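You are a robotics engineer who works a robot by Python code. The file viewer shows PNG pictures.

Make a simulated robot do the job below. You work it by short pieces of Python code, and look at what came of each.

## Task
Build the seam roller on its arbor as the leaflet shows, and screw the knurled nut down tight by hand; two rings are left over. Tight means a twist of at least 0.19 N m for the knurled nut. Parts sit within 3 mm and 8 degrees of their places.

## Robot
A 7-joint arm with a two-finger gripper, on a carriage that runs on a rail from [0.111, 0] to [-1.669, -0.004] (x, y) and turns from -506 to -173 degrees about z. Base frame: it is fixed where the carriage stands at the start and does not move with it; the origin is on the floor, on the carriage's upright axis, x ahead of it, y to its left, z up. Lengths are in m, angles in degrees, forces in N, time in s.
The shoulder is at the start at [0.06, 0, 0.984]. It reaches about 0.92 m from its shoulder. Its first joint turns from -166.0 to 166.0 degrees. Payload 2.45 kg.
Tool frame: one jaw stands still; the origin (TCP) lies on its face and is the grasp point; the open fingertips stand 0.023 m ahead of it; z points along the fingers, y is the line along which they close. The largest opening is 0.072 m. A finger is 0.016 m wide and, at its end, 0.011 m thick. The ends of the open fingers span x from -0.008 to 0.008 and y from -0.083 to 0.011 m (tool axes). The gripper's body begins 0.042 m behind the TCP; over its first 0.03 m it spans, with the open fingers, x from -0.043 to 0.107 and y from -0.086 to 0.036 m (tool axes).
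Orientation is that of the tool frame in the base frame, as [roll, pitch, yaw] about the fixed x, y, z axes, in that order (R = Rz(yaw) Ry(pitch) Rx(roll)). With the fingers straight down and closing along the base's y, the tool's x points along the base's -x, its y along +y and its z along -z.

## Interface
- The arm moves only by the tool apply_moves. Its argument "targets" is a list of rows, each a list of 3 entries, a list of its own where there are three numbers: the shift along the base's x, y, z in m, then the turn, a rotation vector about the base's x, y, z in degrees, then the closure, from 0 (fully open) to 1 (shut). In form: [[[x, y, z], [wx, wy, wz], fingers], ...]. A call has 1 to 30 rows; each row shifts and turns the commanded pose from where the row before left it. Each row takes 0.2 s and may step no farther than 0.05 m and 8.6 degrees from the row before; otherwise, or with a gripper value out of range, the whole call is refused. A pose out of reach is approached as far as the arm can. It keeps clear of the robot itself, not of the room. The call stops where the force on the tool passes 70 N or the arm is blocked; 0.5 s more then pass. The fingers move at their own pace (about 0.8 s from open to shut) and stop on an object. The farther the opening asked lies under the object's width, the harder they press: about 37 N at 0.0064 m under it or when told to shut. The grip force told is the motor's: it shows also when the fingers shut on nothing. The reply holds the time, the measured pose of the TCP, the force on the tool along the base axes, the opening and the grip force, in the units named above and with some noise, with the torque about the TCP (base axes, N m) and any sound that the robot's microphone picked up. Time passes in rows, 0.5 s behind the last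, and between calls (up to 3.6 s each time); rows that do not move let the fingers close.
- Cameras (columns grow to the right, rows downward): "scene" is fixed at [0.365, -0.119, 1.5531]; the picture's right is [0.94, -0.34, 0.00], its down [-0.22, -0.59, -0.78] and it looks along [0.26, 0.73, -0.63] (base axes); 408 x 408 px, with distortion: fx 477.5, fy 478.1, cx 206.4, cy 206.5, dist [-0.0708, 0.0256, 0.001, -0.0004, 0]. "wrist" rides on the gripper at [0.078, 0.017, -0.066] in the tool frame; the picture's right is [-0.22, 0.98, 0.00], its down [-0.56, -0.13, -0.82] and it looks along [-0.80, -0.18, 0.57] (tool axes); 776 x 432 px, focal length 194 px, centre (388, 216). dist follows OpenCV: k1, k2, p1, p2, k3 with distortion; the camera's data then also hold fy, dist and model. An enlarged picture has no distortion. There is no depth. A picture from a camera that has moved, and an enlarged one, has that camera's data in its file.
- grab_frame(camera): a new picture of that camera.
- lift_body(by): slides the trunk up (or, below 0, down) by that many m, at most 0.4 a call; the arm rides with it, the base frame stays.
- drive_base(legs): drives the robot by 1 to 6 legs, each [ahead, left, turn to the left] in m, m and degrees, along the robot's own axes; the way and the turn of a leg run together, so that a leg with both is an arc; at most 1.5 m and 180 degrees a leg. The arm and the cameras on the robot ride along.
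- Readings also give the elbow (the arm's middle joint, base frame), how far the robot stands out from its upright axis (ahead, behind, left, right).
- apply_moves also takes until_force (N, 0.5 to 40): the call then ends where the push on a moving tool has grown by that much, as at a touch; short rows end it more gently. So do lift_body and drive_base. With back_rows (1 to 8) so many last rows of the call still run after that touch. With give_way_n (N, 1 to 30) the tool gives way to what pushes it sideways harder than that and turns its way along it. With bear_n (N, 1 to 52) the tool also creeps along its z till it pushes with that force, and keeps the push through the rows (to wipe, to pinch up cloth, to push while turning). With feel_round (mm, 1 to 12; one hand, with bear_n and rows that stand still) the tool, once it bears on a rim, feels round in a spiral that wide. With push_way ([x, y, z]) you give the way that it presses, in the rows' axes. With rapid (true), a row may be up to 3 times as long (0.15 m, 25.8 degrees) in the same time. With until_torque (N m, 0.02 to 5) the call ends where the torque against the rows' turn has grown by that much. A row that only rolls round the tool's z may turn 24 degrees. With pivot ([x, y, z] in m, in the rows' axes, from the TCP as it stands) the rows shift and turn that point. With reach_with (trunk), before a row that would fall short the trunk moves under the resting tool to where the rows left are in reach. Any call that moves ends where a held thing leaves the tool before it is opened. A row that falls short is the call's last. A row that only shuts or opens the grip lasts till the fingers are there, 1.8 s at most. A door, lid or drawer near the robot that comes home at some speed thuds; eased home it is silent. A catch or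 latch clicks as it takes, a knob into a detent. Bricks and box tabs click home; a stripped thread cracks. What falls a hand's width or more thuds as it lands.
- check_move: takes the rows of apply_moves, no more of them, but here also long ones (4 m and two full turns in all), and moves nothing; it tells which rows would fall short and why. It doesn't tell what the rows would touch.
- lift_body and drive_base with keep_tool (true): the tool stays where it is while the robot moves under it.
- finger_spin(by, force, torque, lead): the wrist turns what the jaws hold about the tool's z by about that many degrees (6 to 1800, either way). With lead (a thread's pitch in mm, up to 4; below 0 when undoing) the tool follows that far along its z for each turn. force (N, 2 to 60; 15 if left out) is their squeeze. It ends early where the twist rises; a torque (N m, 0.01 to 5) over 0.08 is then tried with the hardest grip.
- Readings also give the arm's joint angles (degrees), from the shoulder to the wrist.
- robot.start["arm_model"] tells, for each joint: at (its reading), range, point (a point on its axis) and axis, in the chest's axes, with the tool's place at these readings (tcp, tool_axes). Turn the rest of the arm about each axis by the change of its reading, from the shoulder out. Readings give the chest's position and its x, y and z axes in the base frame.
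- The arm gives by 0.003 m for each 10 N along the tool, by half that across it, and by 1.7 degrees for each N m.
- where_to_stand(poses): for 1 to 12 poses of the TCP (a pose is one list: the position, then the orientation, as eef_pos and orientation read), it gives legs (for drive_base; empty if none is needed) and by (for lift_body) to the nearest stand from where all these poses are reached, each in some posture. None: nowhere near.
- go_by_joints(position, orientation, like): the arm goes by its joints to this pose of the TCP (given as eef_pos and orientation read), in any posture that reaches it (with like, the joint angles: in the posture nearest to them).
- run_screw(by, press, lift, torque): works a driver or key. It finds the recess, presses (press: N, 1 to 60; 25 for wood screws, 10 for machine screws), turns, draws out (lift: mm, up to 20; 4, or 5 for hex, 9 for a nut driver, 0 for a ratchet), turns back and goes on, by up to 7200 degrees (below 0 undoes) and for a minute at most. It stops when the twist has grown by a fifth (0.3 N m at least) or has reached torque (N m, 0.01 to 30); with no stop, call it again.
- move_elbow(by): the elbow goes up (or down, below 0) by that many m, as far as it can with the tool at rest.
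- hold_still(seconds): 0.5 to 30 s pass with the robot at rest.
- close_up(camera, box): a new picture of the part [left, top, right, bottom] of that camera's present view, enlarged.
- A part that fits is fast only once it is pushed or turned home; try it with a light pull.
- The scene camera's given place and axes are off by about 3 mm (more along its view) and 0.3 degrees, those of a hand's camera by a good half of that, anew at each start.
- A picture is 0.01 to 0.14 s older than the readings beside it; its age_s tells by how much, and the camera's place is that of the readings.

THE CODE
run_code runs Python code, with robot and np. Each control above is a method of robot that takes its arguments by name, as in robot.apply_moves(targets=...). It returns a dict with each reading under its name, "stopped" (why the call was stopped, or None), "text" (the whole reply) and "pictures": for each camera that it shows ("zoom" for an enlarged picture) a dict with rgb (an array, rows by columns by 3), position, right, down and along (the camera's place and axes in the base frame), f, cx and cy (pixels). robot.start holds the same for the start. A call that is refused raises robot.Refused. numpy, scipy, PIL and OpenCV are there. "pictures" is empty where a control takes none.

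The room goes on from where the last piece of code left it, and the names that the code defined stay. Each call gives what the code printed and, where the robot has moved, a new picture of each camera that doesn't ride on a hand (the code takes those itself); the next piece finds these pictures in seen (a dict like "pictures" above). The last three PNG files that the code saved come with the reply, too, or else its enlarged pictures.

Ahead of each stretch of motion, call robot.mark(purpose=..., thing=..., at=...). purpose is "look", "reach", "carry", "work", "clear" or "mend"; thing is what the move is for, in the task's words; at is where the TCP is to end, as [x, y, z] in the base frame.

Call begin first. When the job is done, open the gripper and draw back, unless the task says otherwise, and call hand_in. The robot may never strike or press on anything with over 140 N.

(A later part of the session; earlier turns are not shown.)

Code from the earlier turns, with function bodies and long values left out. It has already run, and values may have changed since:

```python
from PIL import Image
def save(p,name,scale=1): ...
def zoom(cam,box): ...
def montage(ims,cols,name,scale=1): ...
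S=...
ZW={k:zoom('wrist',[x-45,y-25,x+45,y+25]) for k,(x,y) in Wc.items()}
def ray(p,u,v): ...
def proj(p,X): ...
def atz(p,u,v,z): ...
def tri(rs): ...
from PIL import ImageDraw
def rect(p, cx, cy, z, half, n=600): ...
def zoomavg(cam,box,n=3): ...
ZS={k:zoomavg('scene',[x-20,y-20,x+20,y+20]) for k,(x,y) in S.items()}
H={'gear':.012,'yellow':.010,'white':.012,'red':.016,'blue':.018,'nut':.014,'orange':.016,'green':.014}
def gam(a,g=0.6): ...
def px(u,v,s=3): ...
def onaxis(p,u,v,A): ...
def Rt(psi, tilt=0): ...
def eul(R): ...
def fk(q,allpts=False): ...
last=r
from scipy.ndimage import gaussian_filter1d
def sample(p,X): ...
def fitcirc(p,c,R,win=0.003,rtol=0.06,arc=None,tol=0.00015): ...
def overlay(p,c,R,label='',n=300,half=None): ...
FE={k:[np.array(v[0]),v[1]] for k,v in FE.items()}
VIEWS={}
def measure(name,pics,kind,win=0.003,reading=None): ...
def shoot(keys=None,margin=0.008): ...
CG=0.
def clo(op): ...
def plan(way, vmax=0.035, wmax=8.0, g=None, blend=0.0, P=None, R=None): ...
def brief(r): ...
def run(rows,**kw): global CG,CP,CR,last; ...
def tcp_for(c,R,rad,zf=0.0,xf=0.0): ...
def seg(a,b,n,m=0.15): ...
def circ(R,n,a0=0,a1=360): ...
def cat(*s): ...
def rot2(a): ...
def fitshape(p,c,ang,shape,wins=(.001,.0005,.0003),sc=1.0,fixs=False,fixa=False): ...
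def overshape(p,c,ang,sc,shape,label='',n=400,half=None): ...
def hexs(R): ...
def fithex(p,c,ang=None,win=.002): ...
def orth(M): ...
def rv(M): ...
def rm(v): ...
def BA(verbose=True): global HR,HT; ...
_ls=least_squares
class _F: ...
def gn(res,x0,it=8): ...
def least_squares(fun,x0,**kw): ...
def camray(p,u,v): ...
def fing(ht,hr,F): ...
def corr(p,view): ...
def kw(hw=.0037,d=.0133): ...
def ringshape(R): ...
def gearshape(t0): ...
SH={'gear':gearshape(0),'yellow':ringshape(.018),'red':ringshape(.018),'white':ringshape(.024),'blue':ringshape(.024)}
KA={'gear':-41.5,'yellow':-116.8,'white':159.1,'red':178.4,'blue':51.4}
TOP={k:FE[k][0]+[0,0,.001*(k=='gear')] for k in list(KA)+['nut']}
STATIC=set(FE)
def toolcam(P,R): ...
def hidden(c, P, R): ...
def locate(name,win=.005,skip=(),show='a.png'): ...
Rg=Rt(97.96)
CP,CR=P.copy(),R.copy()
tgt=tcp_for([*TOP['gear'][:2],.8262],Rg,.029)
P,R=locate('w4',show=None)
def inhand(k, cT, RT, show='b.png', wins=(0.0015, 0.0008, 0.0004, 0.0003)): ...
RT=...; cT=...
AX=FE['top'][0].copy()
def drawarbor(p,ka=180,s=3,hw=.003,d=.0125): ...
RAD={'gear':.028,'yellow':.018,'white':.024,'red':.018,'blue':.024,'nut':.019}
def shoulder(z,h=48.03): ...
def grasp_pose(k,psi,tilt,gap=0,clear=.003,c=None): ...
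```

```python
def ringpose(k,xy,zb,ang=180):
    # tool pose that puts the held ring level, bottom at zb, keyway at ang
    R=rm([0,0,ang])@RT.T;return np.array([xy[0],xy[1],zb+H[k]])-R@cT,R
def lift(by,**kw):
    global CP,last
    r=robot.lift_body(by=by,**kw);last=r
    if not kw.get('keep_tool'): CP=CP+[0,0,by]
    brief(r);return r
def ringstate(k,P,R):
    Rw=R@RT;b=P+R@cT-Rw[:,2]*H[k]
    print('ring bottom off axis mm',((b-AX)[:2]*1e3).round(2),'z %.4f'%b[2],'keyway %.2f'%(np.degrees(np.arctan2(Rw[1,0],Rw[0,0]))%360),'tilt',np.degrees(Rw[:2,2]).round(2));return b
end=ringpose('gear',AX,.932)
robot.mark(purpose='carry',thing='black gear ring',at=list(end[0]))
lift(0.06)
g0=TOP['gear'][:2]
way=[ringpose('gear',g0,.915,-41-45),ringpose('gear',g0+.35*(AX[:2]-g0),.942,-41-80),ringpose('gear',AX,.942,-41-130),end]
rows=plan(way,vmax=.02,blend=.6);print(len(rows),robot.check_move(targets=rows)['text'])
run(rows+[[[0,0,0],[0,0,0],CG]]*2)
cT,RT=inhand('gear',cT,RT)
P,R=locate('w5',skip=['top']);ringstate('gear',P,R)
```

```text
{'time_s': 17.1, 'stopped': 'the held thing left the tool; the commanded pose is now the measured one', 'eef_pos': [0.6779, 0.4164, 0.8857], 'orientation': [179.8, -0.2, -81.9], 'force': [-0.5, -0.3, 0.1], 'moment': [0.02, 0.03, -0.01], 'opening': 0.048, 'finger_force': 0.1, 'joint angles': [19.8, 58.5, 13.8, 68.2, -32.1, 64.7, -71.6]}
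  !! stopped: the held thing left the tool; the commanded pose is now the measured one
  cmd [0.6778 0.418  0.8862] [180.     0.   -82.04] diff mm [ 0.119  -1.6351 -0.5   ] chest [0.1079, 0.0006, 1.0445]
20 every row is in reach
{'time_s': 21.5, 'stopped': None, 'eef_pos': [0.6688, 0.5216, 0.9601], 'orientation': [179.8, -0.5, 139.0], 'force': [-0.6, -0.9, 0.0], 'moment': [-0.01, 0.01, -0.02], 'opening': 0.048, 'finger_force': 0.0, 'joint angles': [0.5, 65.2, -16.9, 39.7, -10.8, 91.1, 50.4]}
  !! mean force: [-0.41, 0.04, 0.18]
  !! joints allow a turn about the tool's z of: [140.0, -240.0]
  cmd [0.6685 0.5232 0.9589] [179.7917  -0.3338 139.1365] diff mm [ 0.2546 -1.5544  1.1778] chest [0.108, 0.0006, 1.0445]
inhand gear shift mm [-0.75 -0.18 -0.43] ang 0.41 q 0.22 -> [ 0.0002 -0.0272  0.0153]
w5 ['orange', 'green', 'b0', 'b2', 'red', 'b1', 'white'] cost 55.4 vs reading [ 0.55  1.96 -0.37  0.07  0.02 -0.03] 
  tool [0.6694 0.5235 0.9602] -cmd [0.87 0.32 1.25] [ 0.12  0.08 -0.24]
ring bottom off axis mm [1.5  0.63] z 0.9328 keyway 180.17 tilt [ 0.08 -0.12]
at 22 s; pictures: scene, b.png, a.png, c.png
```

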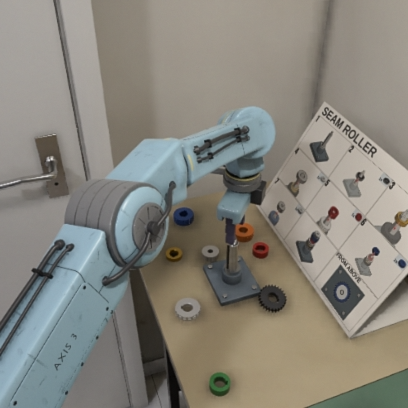

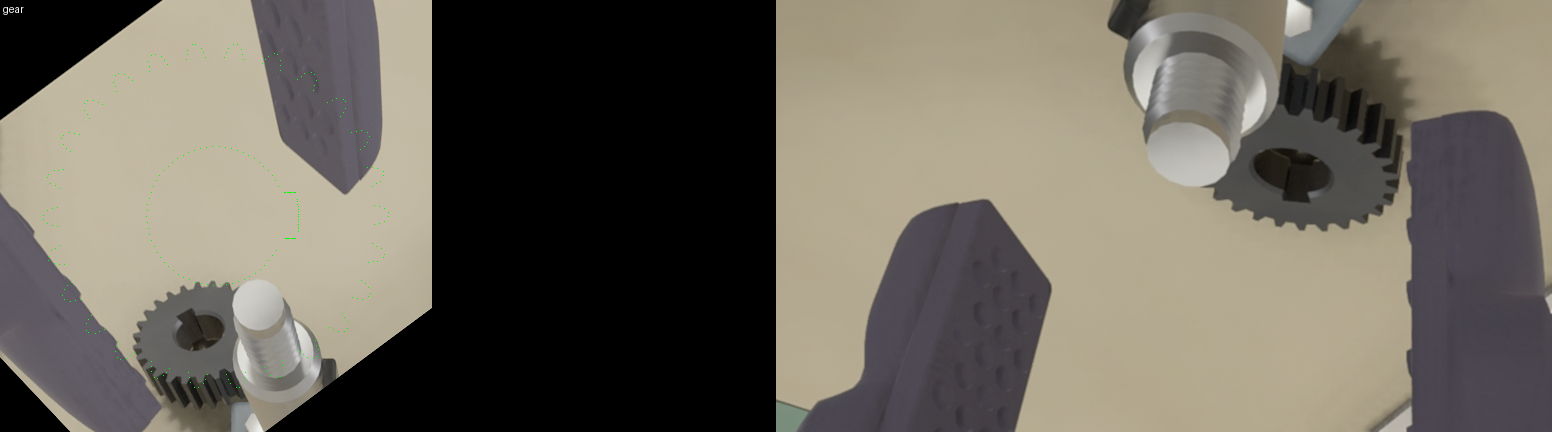

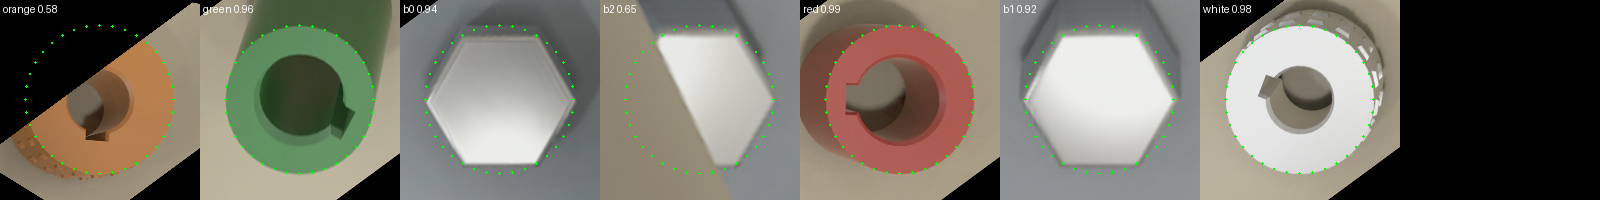

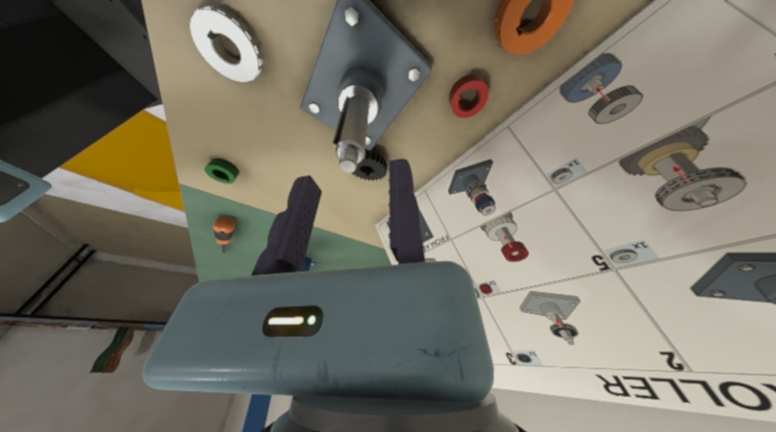

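```python
x,y=S['gear'];zs=zoomavg('scene',[x-25,y-25,x+25,y+25]);p=corr(zs,'scene')
c0,Rr,q=fitcirc(p,FE['gear'][0],.0102,win=.012,rtol=.03);print(c0,Rr,q)
res=[fitshape(p,c0+[0,0,.001],a,SH['gear']) for a in range(-90,0,4)];c,a,s,q,e=max(res,key=lambda r:r[3]);print(c,a,s,q,TOP['gear'])
montage([gam(zs['rgb']),overshape(p,c,a,s,SH['gear'],n=408)],2,'a.png',2)
zw=zoomavg('wrist',[335,135,405,190]);Image.fromarray(gam(zw['rgb'])).resize((1552,864)).save('b.png')
save(zoomavg('scene',[200,190,270,260]),'c.png',2)
```

```text
[0.7081 0.4266 0.8111] 0.01016414109618629 0.32222222222222224
[0.7082 0.4264 0.8121] -58.019799205820284 1.01217724245851 0.3609271523178808 [0.7065 0.4221 0.8121]
at 22 s; pictures: a.png, b.png, c.png
```

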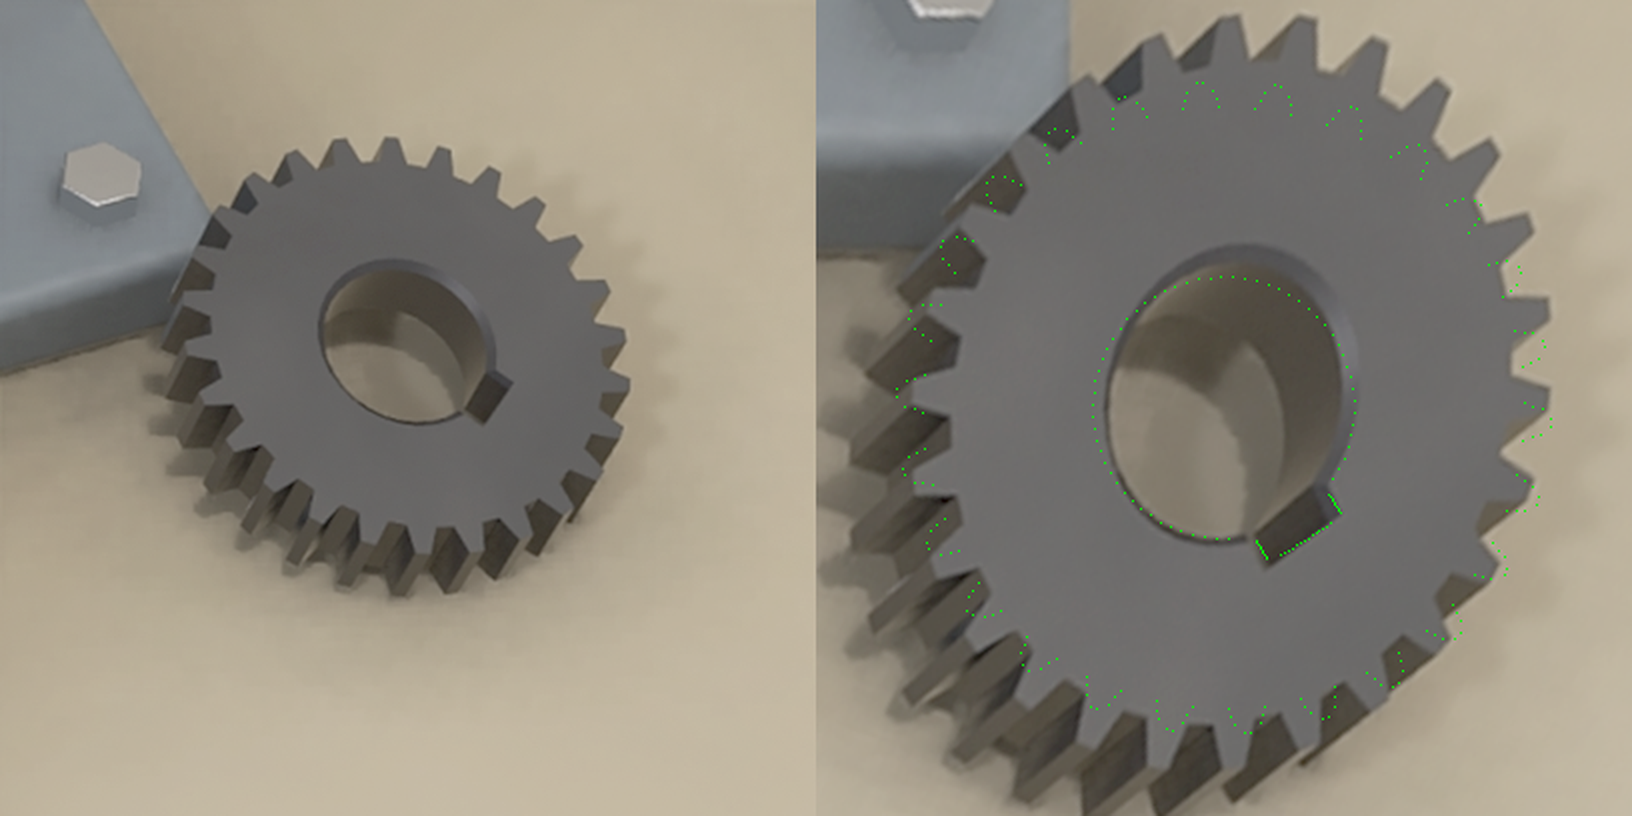

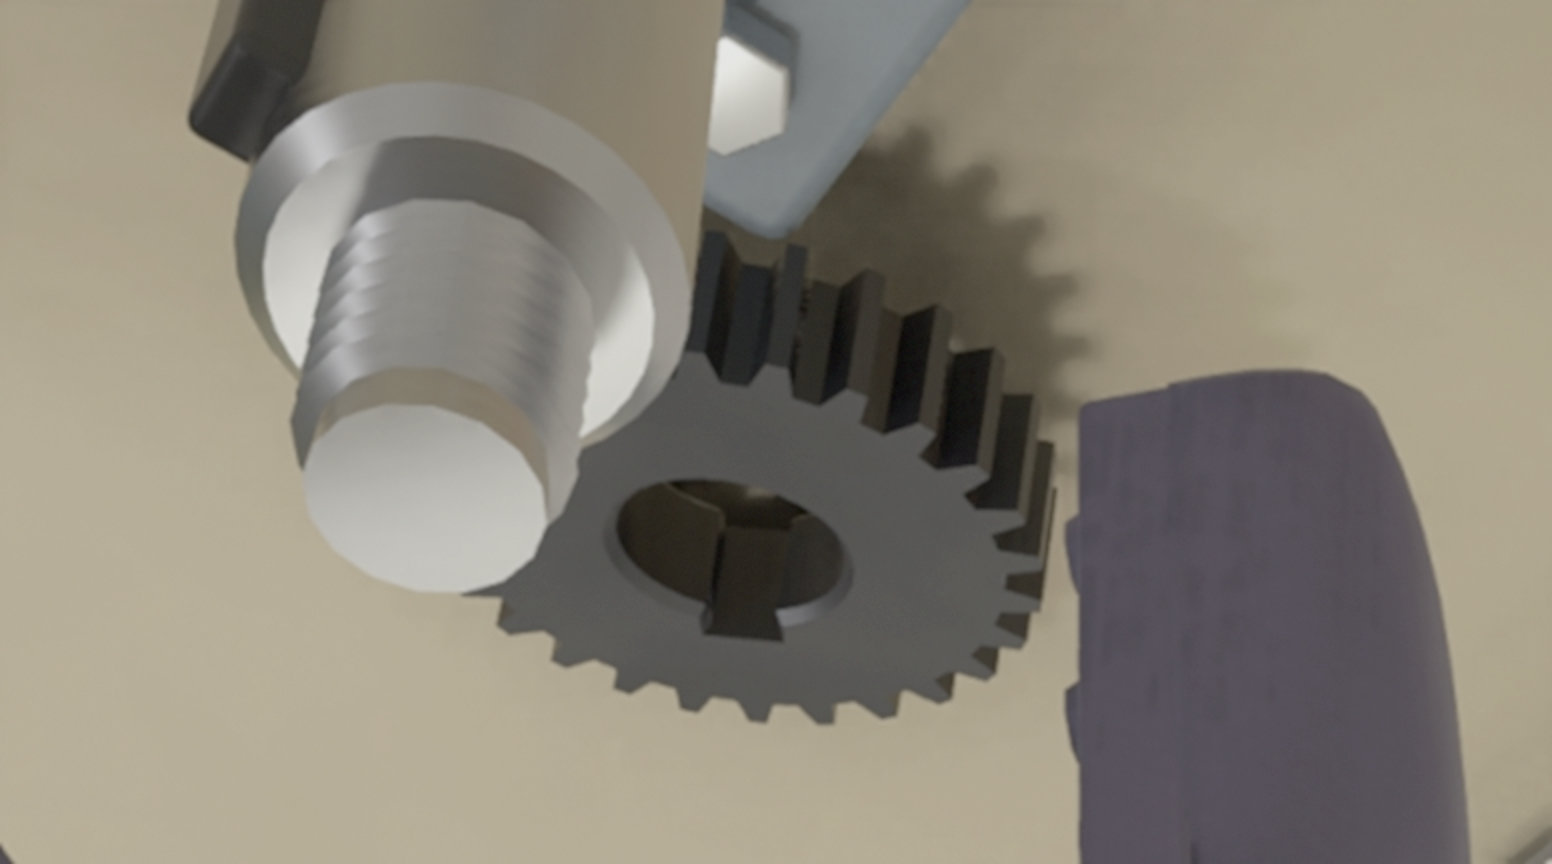

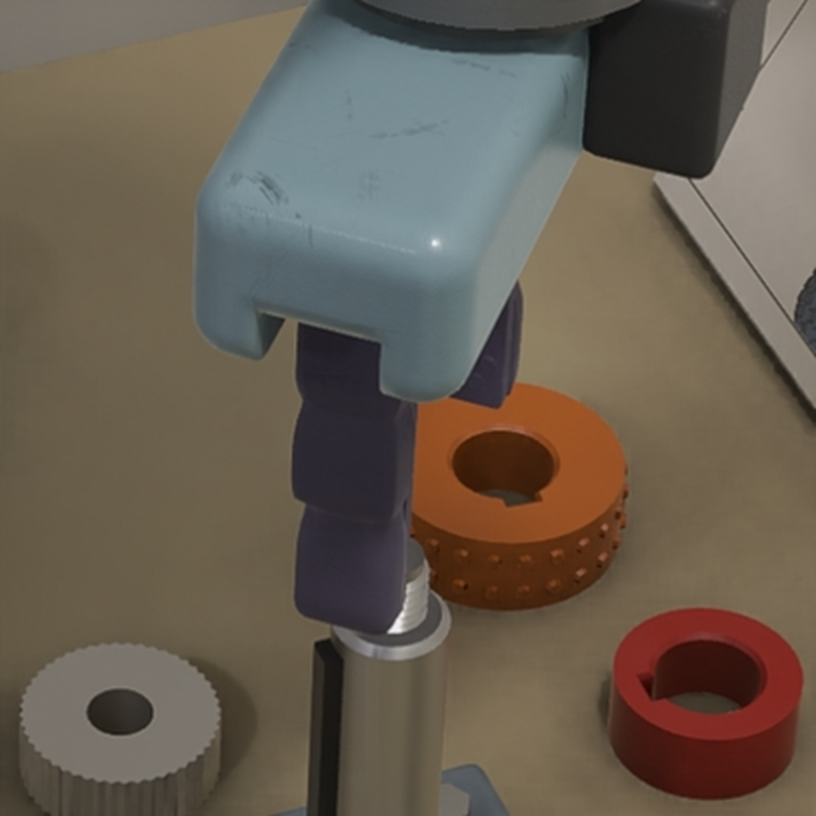

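```python
def inframe(p,c,Rr):
    q=dict(p);q['position']=Rr.T@(p['position']-c)
    for k in('right','down','along'): q[k]=Rr.T@p[k]
    return q
def fit6(ps_,c,Rr,shape,wins=(.0015,.001,.0007,.0004,.0003,.0003)):
    P_,N=shape;P3=np.c_[P_,0*P_[:,0]];N3=np.c_[N,0*N[:,0]]
    for w in wins:
        D=[]
        for p in ps_:
            s=np.arange(-w-.0003,w+.00031,0.00003);I,ok=sample(inframe(p,c,Rr),P3[:,None,:]+N3[:,None,:]*s[None,:,None])
            G=np.linalg.norm(gaussian_filter1d(I,3,axis=1,order=1),axis=2)[:,10:-10];ss=s[10:-10]
            j=G.argmax(1);good=ok.all(1)&(j>0)&(j<len(ss)-1)&(G.max(1)>0.008)
            D.append((p['position'],(c+(P3+N3*ss[j][:,None])@Rr.T)[good]-p['position'],good))
        def res(x):
            c2=c+(x[:3]-10)/1e3;R2=rm(x[3:]-10)@Rr;r=[]
            for o,d,g in D:
                o2=R2.T@(o-c2);d2=d@R2;E=o2+d2*(-o2[2]/d2[:,2:]);r.append(((E-P3[g])*N3[g]).sum(1)*1e3)
            return np.concatenate(r)
        f=_ls(res,np.full(6,10.),loss='cauchy',f_scale=max(.07,w*250));c=c+(f.x[:3]-10)/1e3;Rr=rm(f.x[3:]-10)@Rr
    return c,Rr,(abs(f.fun)<.15).sum()/len(P_)/len(ps_)
P,R=locate('w5',skip=['orange','b2'],show=None)
for v in('w3','w4'): VIEWS[v]['ob'].pop('b2',None)
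BA();AX=FE['top'][0].copy()
pS,pW=corr(zs,'scene'),corr(zw,'w5')
c0,e=tri([ray(pS,407/2,341/2),ray(pW,727/2,553/2)]);print(c0,e)
best=max([fit6([pS,pW],c0,rm(12*np.array([np.cos(.38),np.sin(.38),0]))@rm([0,0,a]),SH['gear']) for a in(-58,-54,-50)],key=lambda r:r[2])
cg,Rgear,q=best;n=Rgear[:,2];print(cg,q,'tilt',np.degrees(np.arccos(n[2])),'toward',np.degrees(np.arctan2(n[1],n[0])),eul(Rgear))
montage([overshape(inframe(p,cg,Rgear),np.zeros(3),0,1,SH['gear'],n=600) for p in(pS,pW)],2,'a.png')
```

```text
w5 ['green', 'top', 'b0', 'red', 'b1', 'white'] cost 32.0 vs reading [ 0.52  2.01 -0.4   0.04  0.01 -0.03] 
  tool [0.6694 0.5235 0.9601] -cmd [0.85 0.37 1.22] [ 0.09  0.06 -0.24]
  res w5 b1 [-0.0009  0.0498  0.0273] -0.343795537208238
cost 43.99003851896366 273 handeye [ 0.5022 -1.2104  0.006   0.0311  0.0731  0.0803] sd [0.3095 0.347  0.4791 0.0428 0.048  0.0941]
gear [0.7063 0.4211 0.8115] 10.2 [0.3745 0.3909 0.599 ]
yellow [0.5589 0.6151 0.8106] 17.97 [0.4884 0.426  0.6151]
white [0.5399 0.46   0.8125] 24.02 [0.3659 0.3568 0.587 ]
red [0.7431 0.5601 0.8165] 17.98 [0.4479 0.4388 0.597 ]
blue [0.6175 0.7273 0.8186] 23.98 [0.6495 0.6065 0.6919]
nut [0.635  0.5896 0.8148] 6.25 [0.4824 0.4712 0.6481]
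orange [0.7296 0.6268 0.8186] 23.99 [0.5185 0.4787 0.6159]
green [0.5402 0.2864 0.8162] 17.98 [0.4017 0.3575 0.6059]
top [0.6497 0.5016 0.9271] 5.0 [0.3867 0.3547 0.5622]
b0 [0.6177 0.5435 0.8183] 5.37 [0.4166 0.371  0.583 ]
b1 [0.6178 0.4595 0.8183] 5.38 [0.3629 0.3432 0.5811]
b2 [0.6819 0.4596 0.8183] 5.42 [0.3736 0.371  0.583 ]
scene [ 2.49  2.68 -1.6   0.15 -0.26  0.06]
w0 [ 0.72 -1.22 -0.26 -0.06  0.12 -0.12]
w1 [-1.65 -1.98 -0.22 -0.03  0.07 -0.09]
w2 [ 1.42 -1.73 -0.17 -0.06 -0.02 -0.1 ] [0.6664 0.4154 0.8675] -cmd [-2.89  1.68 -0.48] [0.14 0.04 0.24]
w3 [ 0.6  -0.24 -0.42 -0.03 -0.1  -0.03] [0.6791 0.4154 0.8396] -cmd [ 1.47 -2.6   0.58] [ 0.14  0.01 -0.5 ]
w4 [ 0.94 -0.84 -0.3  -0.07 -0.   -0.05] [0.6779 0.4179 0.8271] -cmd [ 0.11 -0.16  0.9 ] [-0.35  0.16 -0.05]
w5 [-0.77  0.25 -0.68  0.06  0.07 -0.11] [0.6693 0.5223 0.9603] -cmd [ 0.77 -0.87  1.35] [ 0.09  0.04 -0.24]
[0.7053 0.4216 0.8193] [np.float64(0.00015597831697932671), np.float64(0.00015597831697939206)]
[0.7055 0.4215 0.8193] 0.7268211920529801 tilt 15.950737497202919 toward -78.4899996737294 [  6.653   14.5299 -53.5554]
at 22 s; pictures: c.png, a.png
```

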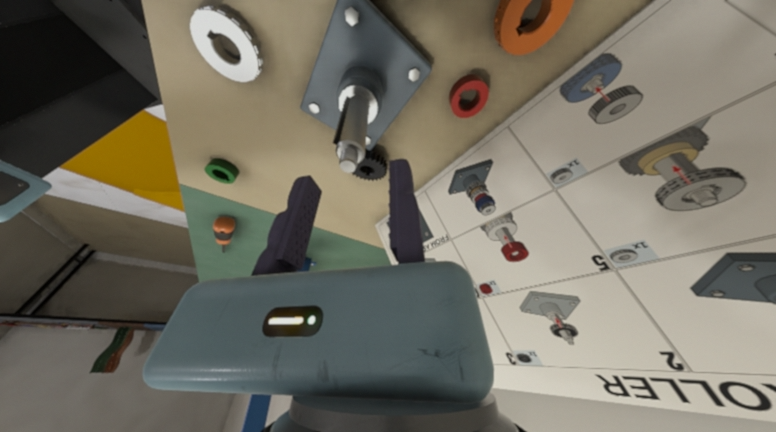

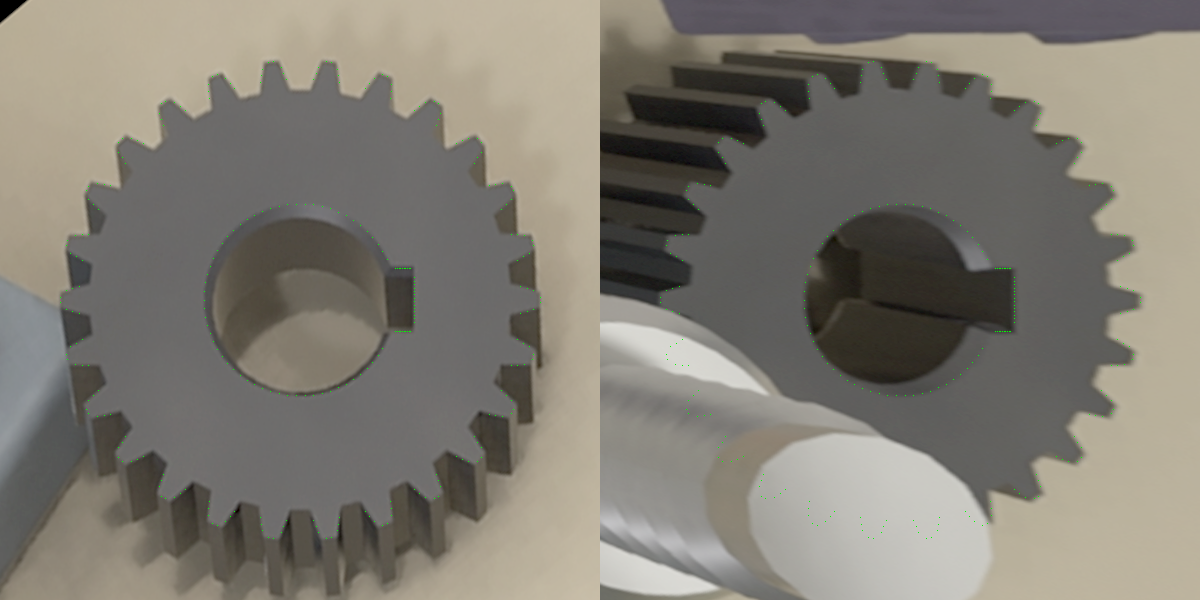

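```python
for k in('yellow','white','red','blue','nut'): TOP[k]=FE[k][0].copy()
P,R=VIEWS['w5']['tool'];CP=(CP+P)/2
Rg=Rgear@Rt(242.3-90);print(eul(Rg))
def gp(gap,back): return cg-Rg@np.array([0,-.028-gap,.010+back])
way=[(tcp_for([.685,.445,.955],Rt(30),.03),Rt(30)),(gp(.004,.055),rm([0,0,-12])@Rg),(gp(.003,.020),Rg)]
rows=plan(way,vmax=.025,blend=.6,g=clo(.066));print(len(rows),robot.check_move(targets=rows)['text'])
robot.mark(purpose='mend',thing='black gear ring',at=list(gp(.001,0)))
run(rows+[[[0,0,0],[0,0,0],clo(.066)]])
P,R=locate('w6');print('gear in tool',R.T@(cg-P),rv(R@Rg.T))
```

```text
[178.9677  15.9182 -82.2488]
20 every row is in reach
{'time_s': 26.2, 'stopped': None, 'eef_pos': [0.677, 0.4084, 0.8493], 'orientation': [178.8, 15.6, -82.1], 'force': [0.0, -0.3, -0.4], 'moment': [0.0, 0.02, 0.01], 'opening': 0.0659, 'finger_force': 0.1, 'joint angles': [31.0, 61.2, 25.0, 75.6, -22.8, 48.1, -74.4]}
  !! joints allow a turn about the tool's z of: [310.0, -120.0]
  cmd [0.6764 0.4091 0.8487] [178.9677  15.9182 -82.2488] diff mm [ 0.5627 -0.7292  0.605 ] chest [0.1079, 0.0006, 1.0445]
w6 ['orange', 'b0', 'b2', 'yellow', 'red', 'b1', 'white'] cost 30.5 vs reading [-0.33  0.28 -0.29  0.06 -0.03 -0.1 ] 
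  tool [0.6764 0.4099 0.8494] -cmd [-0.01  0.76  0.7 ] [-0.29  0.06 -0.04]
gear in tool [ 0.0007 -0.031   0.0304] [-0.2893  0.0644 -0.0368]
at 26 s; pictures: scene, a.png, c.png
```

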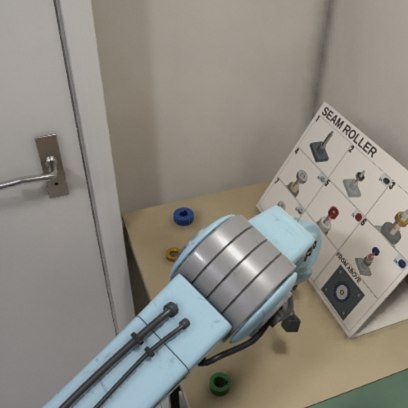

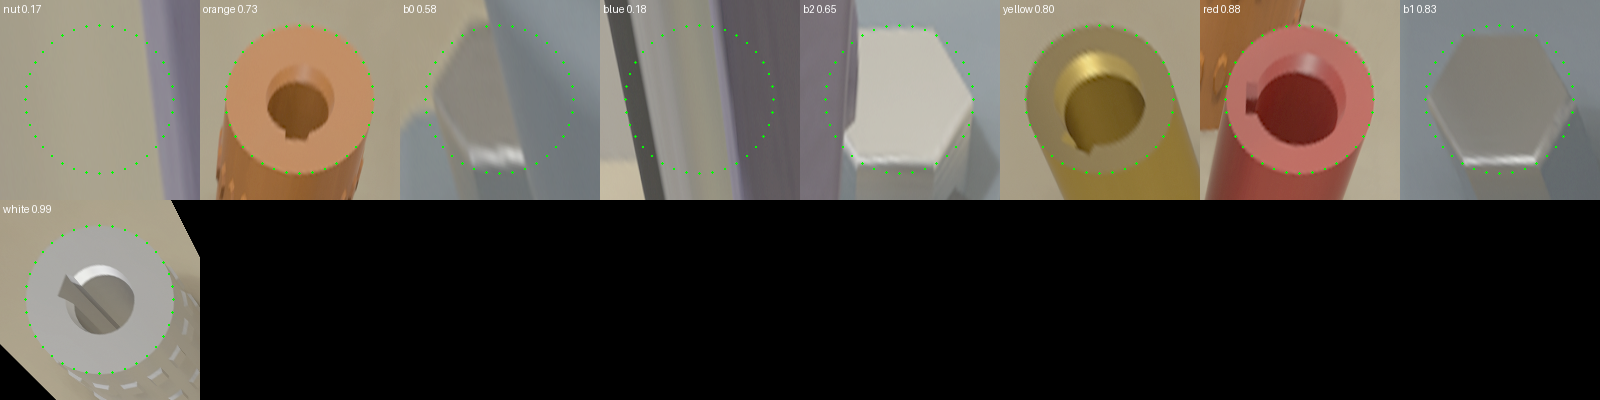

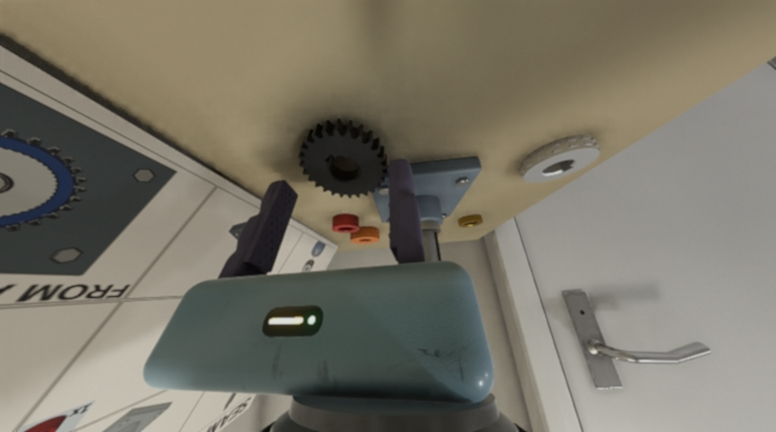

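```python
CP,CR=P.copy(),R.copy()
def must(r):
    assert not r['stopped'],r['stopped']
    return r
def still(n=1,g=None): return [[[0,0,0],[0,0,0],CG if g is None else g]]*n
must(run(plan([(gp(.002,.011),Rg),(gp(.0007,-.001),Rg)],vmax=.007),until_force=6))
must(run(still(1,1.0)))
cT,RT=inhand('gear',np.array([0,-.028,.009]),Rg.T@Rgear)
assert last['opening']>.05
robot.mark(purpose='carry',thing='black gear ring',at=list(ringpose('gear',AX,.932)[0]))
must(run(plan([(CP+[.001,-.004,.016],rm([-5,0,0])@CR)],vmax=.005)))
cT,RT=inhand('gear',cT,RT,show='a.png')
```

```text
{'time_s': 27.6, 'stopped': None, 'eef_pos': [0.6794, 0.4121, 0.8286], 'orientation': [178.9, 16.1, -82.1], 'force': [0.2, 0.3, 0.0], 'moment': [0.0, -0.02, 0.02], 'opening': 0.0659, 'finger_force': 0.1, 'joint angles': [30.6, 63.6, 24.8, 74.6, -22.6, 46.1, -74.0]}
  !! joints allow a turn about the tool's z of: [310.0, -120.0]
  cmd [0.6776 0.4151 0.8285] [178.9677  15.9182 -82.2488] diff mm [ 1.8371 -3.0056  0.1363] chest [0.108, 0.0006, 1.0445]
{'time_s': 28.7, 'stopped': None, 'eef_pos': [0.6795, 0.412, 0.8286], 'orientation': [178.9, 16.2, -82.1], 'force': [0.2, -0.6, -0.4], 'moment': [0.02, 0.03, 0.0], 'opening': 0.0538, 'finger_force': 36.5, 'joint angles': [30.6, 63.6, 24.9, 74.6, -22.5, 46.1, -74.1]}
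  !! mean force: [0.14, -0.23, 0.17]
  !! joints allow a turn about the tool's z of: [310.0, -120.0]
  cmd [0.6776 0.4151 0.8285] [178.9677  15.9182 -82.2488] diff mm [ 1.9371 -3.1056  0.1363] chest [0.1079, 0.0005, 1.0445]
inhand gear shift mm [-1.56 -0.3  -0.93] ang 0.63 q 0.65 -> [-0.0012 -0.027   0.0099]
{'time_s': 30.3, 'stopped': None, 'eef_pos': [0.6768, 0.4093, 0.8441], 'orientation': [178.1, 11.1, -82.1], 'force': [-0.4, 0.7, -1.8], 'moment': [-0.02, 0.05, 0.02], 'opening': 0.0538, 'finger_force': 36.6, 'joint angles': [27.8, 61.8, 21.6, 73.0, -25.2, 52.2, -73.5]}
  !! joints allow a turn about the tool's z of: [310.0, -110.0]
  cmd [0.6786 0.4111 0.8445] [178.2817  10.9629 -82.4084] diff mm [-1.7629 -1.8056 -0.3637] chest [0.108, 0.0005, 1.0445]
inhand gear shift mm [ 0.05 -0.04  0.06] ang 0.03 q 0.66 -> [-0.0012 -0.027   0.0099]
at 30 s; pictures: scene, b.png, a.png
```

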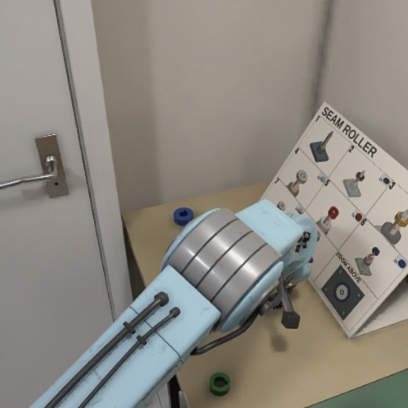

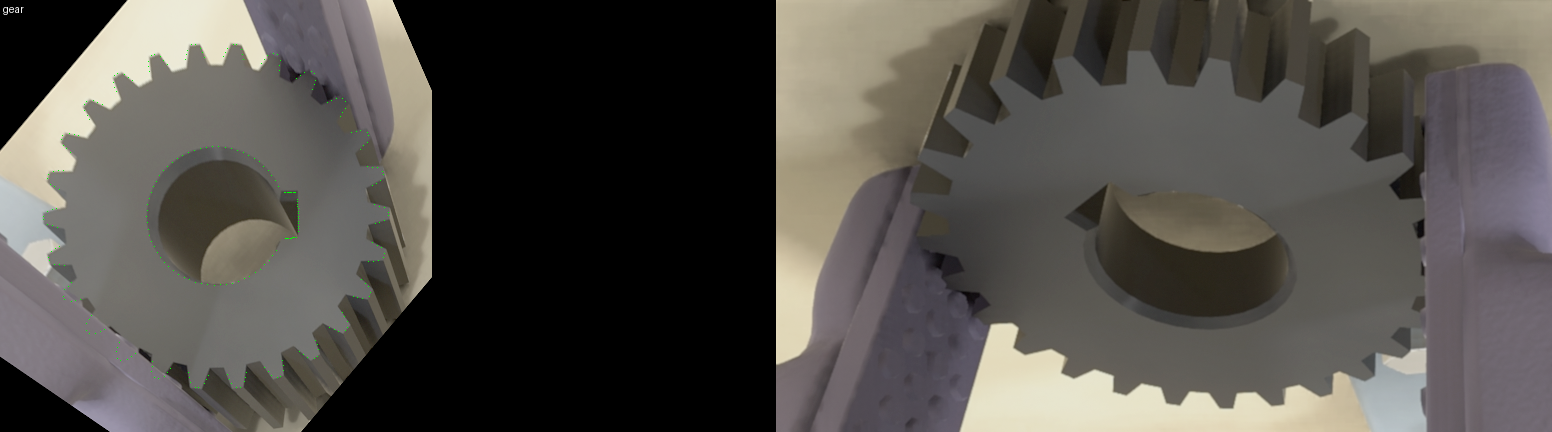

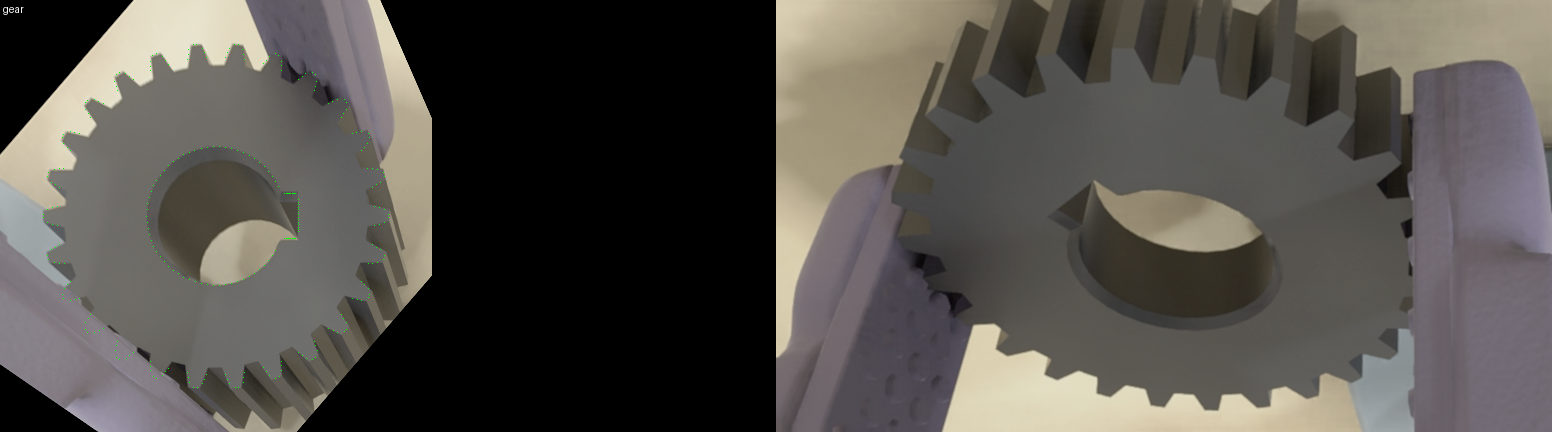

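```python
def inhand6(k,cT,RT,show='b.png',wins=(.001,.0007,.0004,.0003,.0003)):
    Rr=abs(SH[k][0]).max()+.005
    w=dict(position=HT,right=HR[:,0],down=HR[:,1],along=HR[:,2],f=193.5,cx=388,cy=216)
    th=np.linspace(0,6.28,24);uv=proj(w,cT+Rr*np.stack([np.cos(th),np.sin(th),0*th],-1)@RT.T);lo,hi=uv.min(0),uv.max(0)
    p=corr(zoomavg('wrist',[float(x) for x in(*lo,*hi)],3),(HT,HR))
    c,Rn,q=fit6([p],cT,RT,SH[k],wins)
    print('inhand6',c,'shift',((c-cT)*1e3).round(2),'rot(tool)',rv(Rn@RT.T).round(2),'normal',np.degrees(Rn[:2,2]).round(2),'q %.2f'%q)
    if show: montage([overshape(inframe(p,c,Rn),np.zeros(3),0,1,SH[k],k,432),gam(p['rgb'],.7)],2,show)
    return c,Rn
cT,RT=inhand6('gear',cT,RT)
g0=(CP+CR@cT)[:2];end=ringpose('gear',AX,.933)
way=[ringpose('gear',g0,.87,-65),ringpose('gear',g0,.92,-95),ringpose('gear',g0+.35*(AX[:2]-g0),.944,-130),ringpose('gear',AX,.944,-172),end]
rows=plan(way,vmax=.018,blend=.6);print(len(rows),robot.check_move(targets=rows)['text'])
must(run(rows+still(1)))
cT,RT=inhand6('gear',cT,RT)
P,R=locate('w7',skip=['top','b2']);ringstate('gear',P,R)
```

```text
inhand6 [-0.0007 -0.0268  0.0094] shift [ 0.43  0.24 -0.42] rot(tool) [-0.09  0.52  0.17] normal [-0.52 -0.09] q 0.79
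19 every row is in reach
{'time_s': 34.3, 'stopped': None, 'eef_pos': [0.6605, 0.5226, 0.9549], 'orientation': [179.8, 0.5, 152.2], 'force': [0.8, -0.2, -1.8], 'moment': [0.06, -0.01, -0.01], 'opening': 0.0538, 'finger_force': 36.4, 'joint angles': [-0.2, 63.6, -15.0, 44.1, -11.7, 87.1, 39.8]}
  !! joints allow a turn about the tool's z of: [150.0, -230.0]
  cmd [0.6616 0.5255 0.9544] [-179.9121    0.5205  151.8167] diff mm [-1.1398 -2.9498  0.5014] chest [0.1079, 0.0006, 1.0445]
inhand6 [-0.0008 -0.0268  0.0095] shift [-0.04 -0.04  0.06] rot(tool) [-0.03 -0.05  0.06] normal [-0.47 -0.12] q 0.78
w7 ['orange', 'green', 'b0', 'red', 'b1'] cost 25.8 vs reading [ 0.08 -0.18  0.48  0.04 -0.02  0.3 ] 
  tool [0.661  0.523  0.9552] -cmd [-0.67 -2.59  0.81] [ 0.35 -0.02  0.61]
ring bottom off axis mm [-0.38 -2.64] z 0.9336 keyway 180.55 tilt [-0.07 -0.35]
at 34 s; pictures: scene, b.png, a.png, c.png
```

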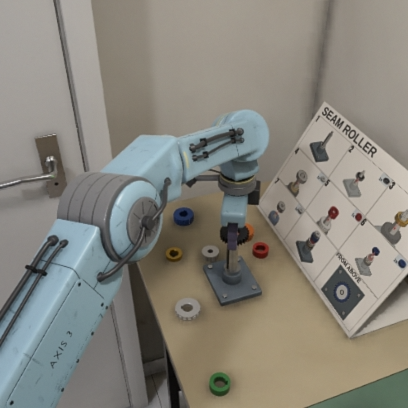

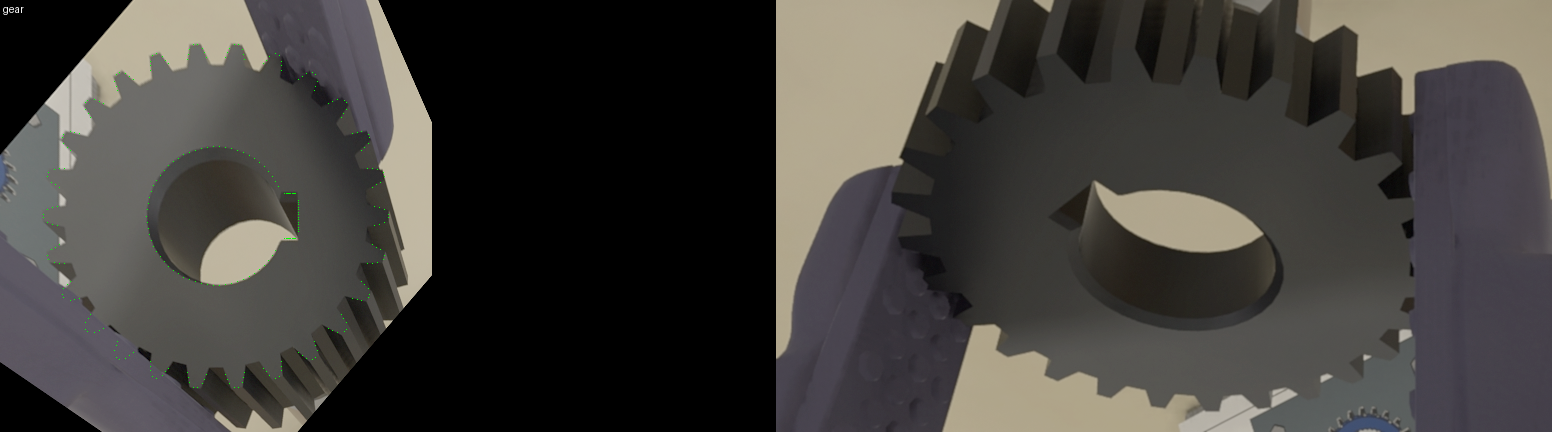

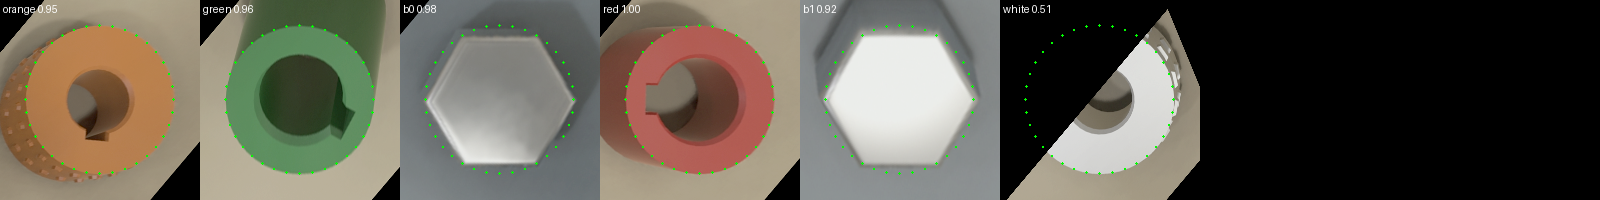

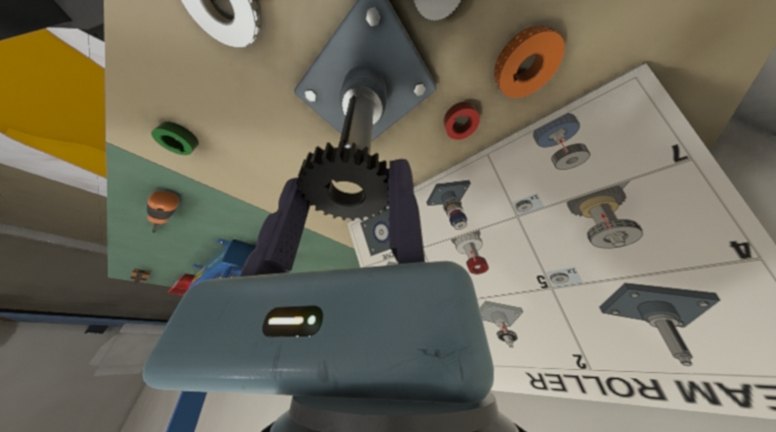

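```python
CP,CR=P.copy(),R.copy()
robot.mark(purpose='carry',thing='black gear ring',at=list(ringpose('gear',AX,.868)[0]))
must(run(plan([ringpose('gear',AX,.929),ringpose('gear',AX,.9155)],vmax=.006),until_force=5))
P,R=locate('w8',skip=['b2']);ringstate('gear',P,R)
cT,RT=inhand6('gear',cT,RT)
```

```text
{'time_s': 35.9, 'stopped': None, 'eef_pos': [0.6626, 0.5259, 0.9347], 'orientation': [-179.8, 0.5, 152.0], 'force': [-0.2, 0.0, -1.6], 'moment': [0.02, -0.05, 0.01], 'opening': 0.0538, 'finger_force': 36.1, 'joint angles': [-0.1, 66.0, -15.1, 42.2, -11.6, 86.9, 40.6]}
  !! joints allow a turn about the tool's z of: [150.0, -230.0]
  cmd [0.6616 0.5256 0.9369] [-179.8844    0.4719  151.8799] diff mm [ 0.9941  0.2843 -2.2445] chest [0.108, 0.0006, 1.0445]
w8 ['orange', 'green', 'top', 'b0', 'red', 'b1', 'white'] cost 19.6 vs reading [-0.24 -0.23  1.24  0.06  0.    0.08] 
  tool [0.6629 0.5268 0.9363] -cmd [ 1.25  1.14 -0.63] [-0.06  0.05 -0.09]
ring bottom off axis mm [1.2  1.14] z 0.9149 keyway 179.91 tilt [0.05 0.06]
inhand6 [-0.0008 -0.0268  0.0096] shift [-0.06 -0.03  0.05] rot(tool) [ 0.06  0.01 -0.01] normal [-0.49 -0.06] q 0.80
at 36 s; pictures: scene, a.png, c.png, b.png
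```

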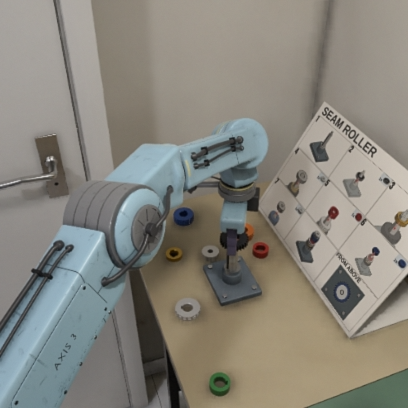

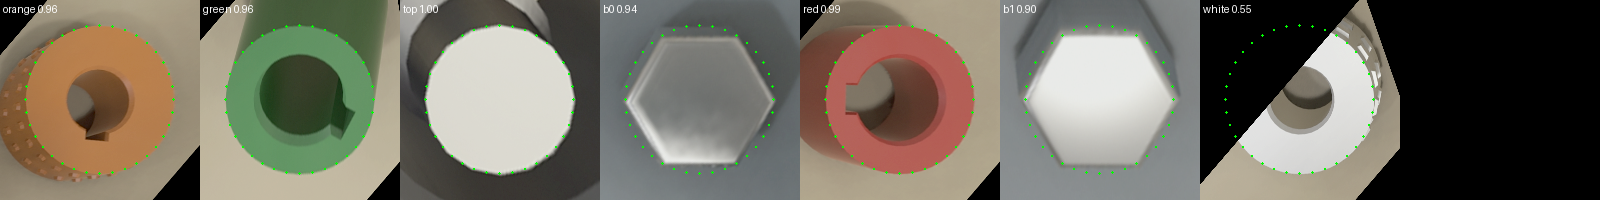

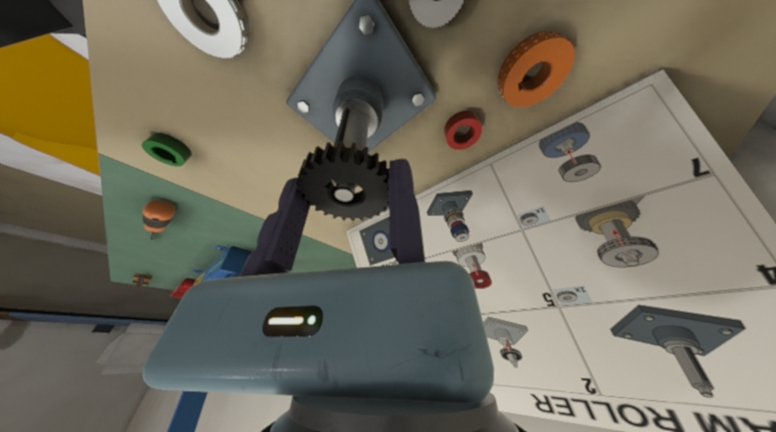

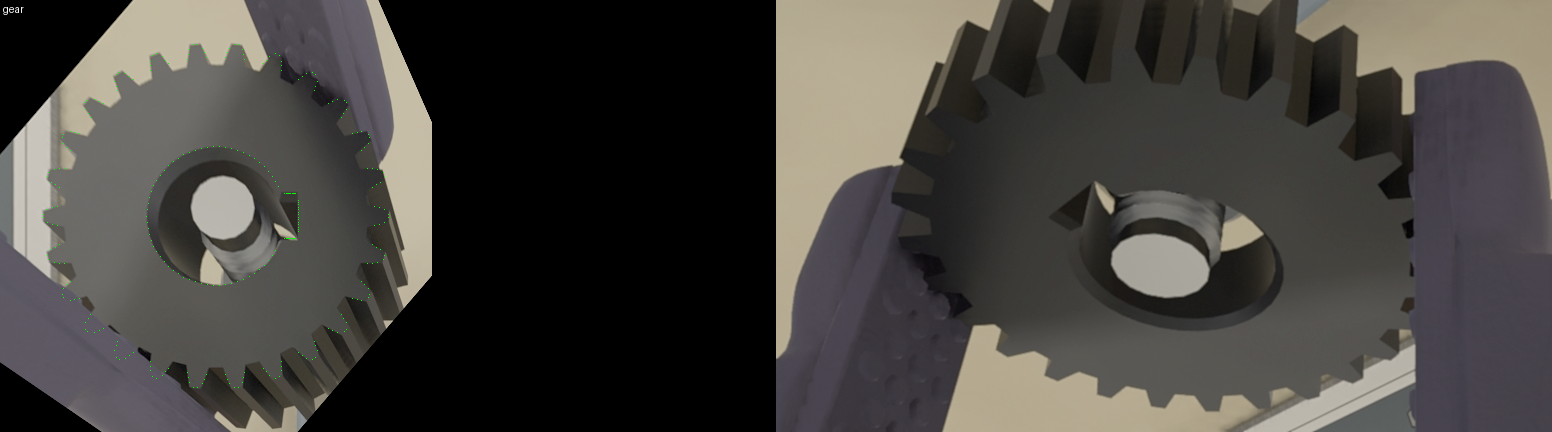

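```python
CP=CP+.8*(P-CP)
r=run(plan([ringpose('gear',AX,.9145),ringpose('gear',AX,.903)],vmax=.002)+plan([ringpose('gear',AX,.867)],vmax=.005,P=ringpose('gear',AX,.903)[0],R=ringpose('gear',AX,.903)[1]),until_force=9)
P,R=locate('w9',skip=['b2']);cT,RT=inhand6('gear',cT,RT);ringstate('gear',P,R)
```

```text
{'time_s': 40.2, 'stopped': None, 'eef_pos': [0.6614, 0.5265, 0.8875], 'orientation': [-179.9, 0.5, 151.5], 'force': [0.2, -0.9, -1.6], 'moment': [0.04, -0.02, 0.0], 'opening': 0.0538, 'finger_force': 36.6, 'joint angles': [-0.1, 68.6, -14.4, 45.1, -8.8, 79.9, 43.3]}
  !! joints allow a turn about the tool's z of: [150.0, -230.0]
  cmd [0.6616 0.5257 0.8885] [-179.9395    0.4868  151.8744] diff mm [-0.1676  0.8382 -1.0165] chest [0.108, 0.0006, 1.0445]
w9 ['orange', 'green', 'b0', 'red', 'b1', 'white'] cost 16.8 vs reading [ 0.25 -0.21  0.26 -0.02  0.    0.09] 
  tool [0.6619 0.5256 0.8874] -cmd [ 0.36 -0.08 -1.13] [-0.06  0.07 -0.55]
inhand6 [-0.0009 -0.0268  0.0096] shift [-0.03  0.04  0.03] rot(tool) [-0.   -0.02 -0.11] normal [-0.46 -0.06] q 0.65
ring bottom off axis mm [0.16 0.02] z 0.8659 keyway 179.56 tilt [0.05 0.07]
at 40 s; pictures: scene, a.png, c.png, b.png
```

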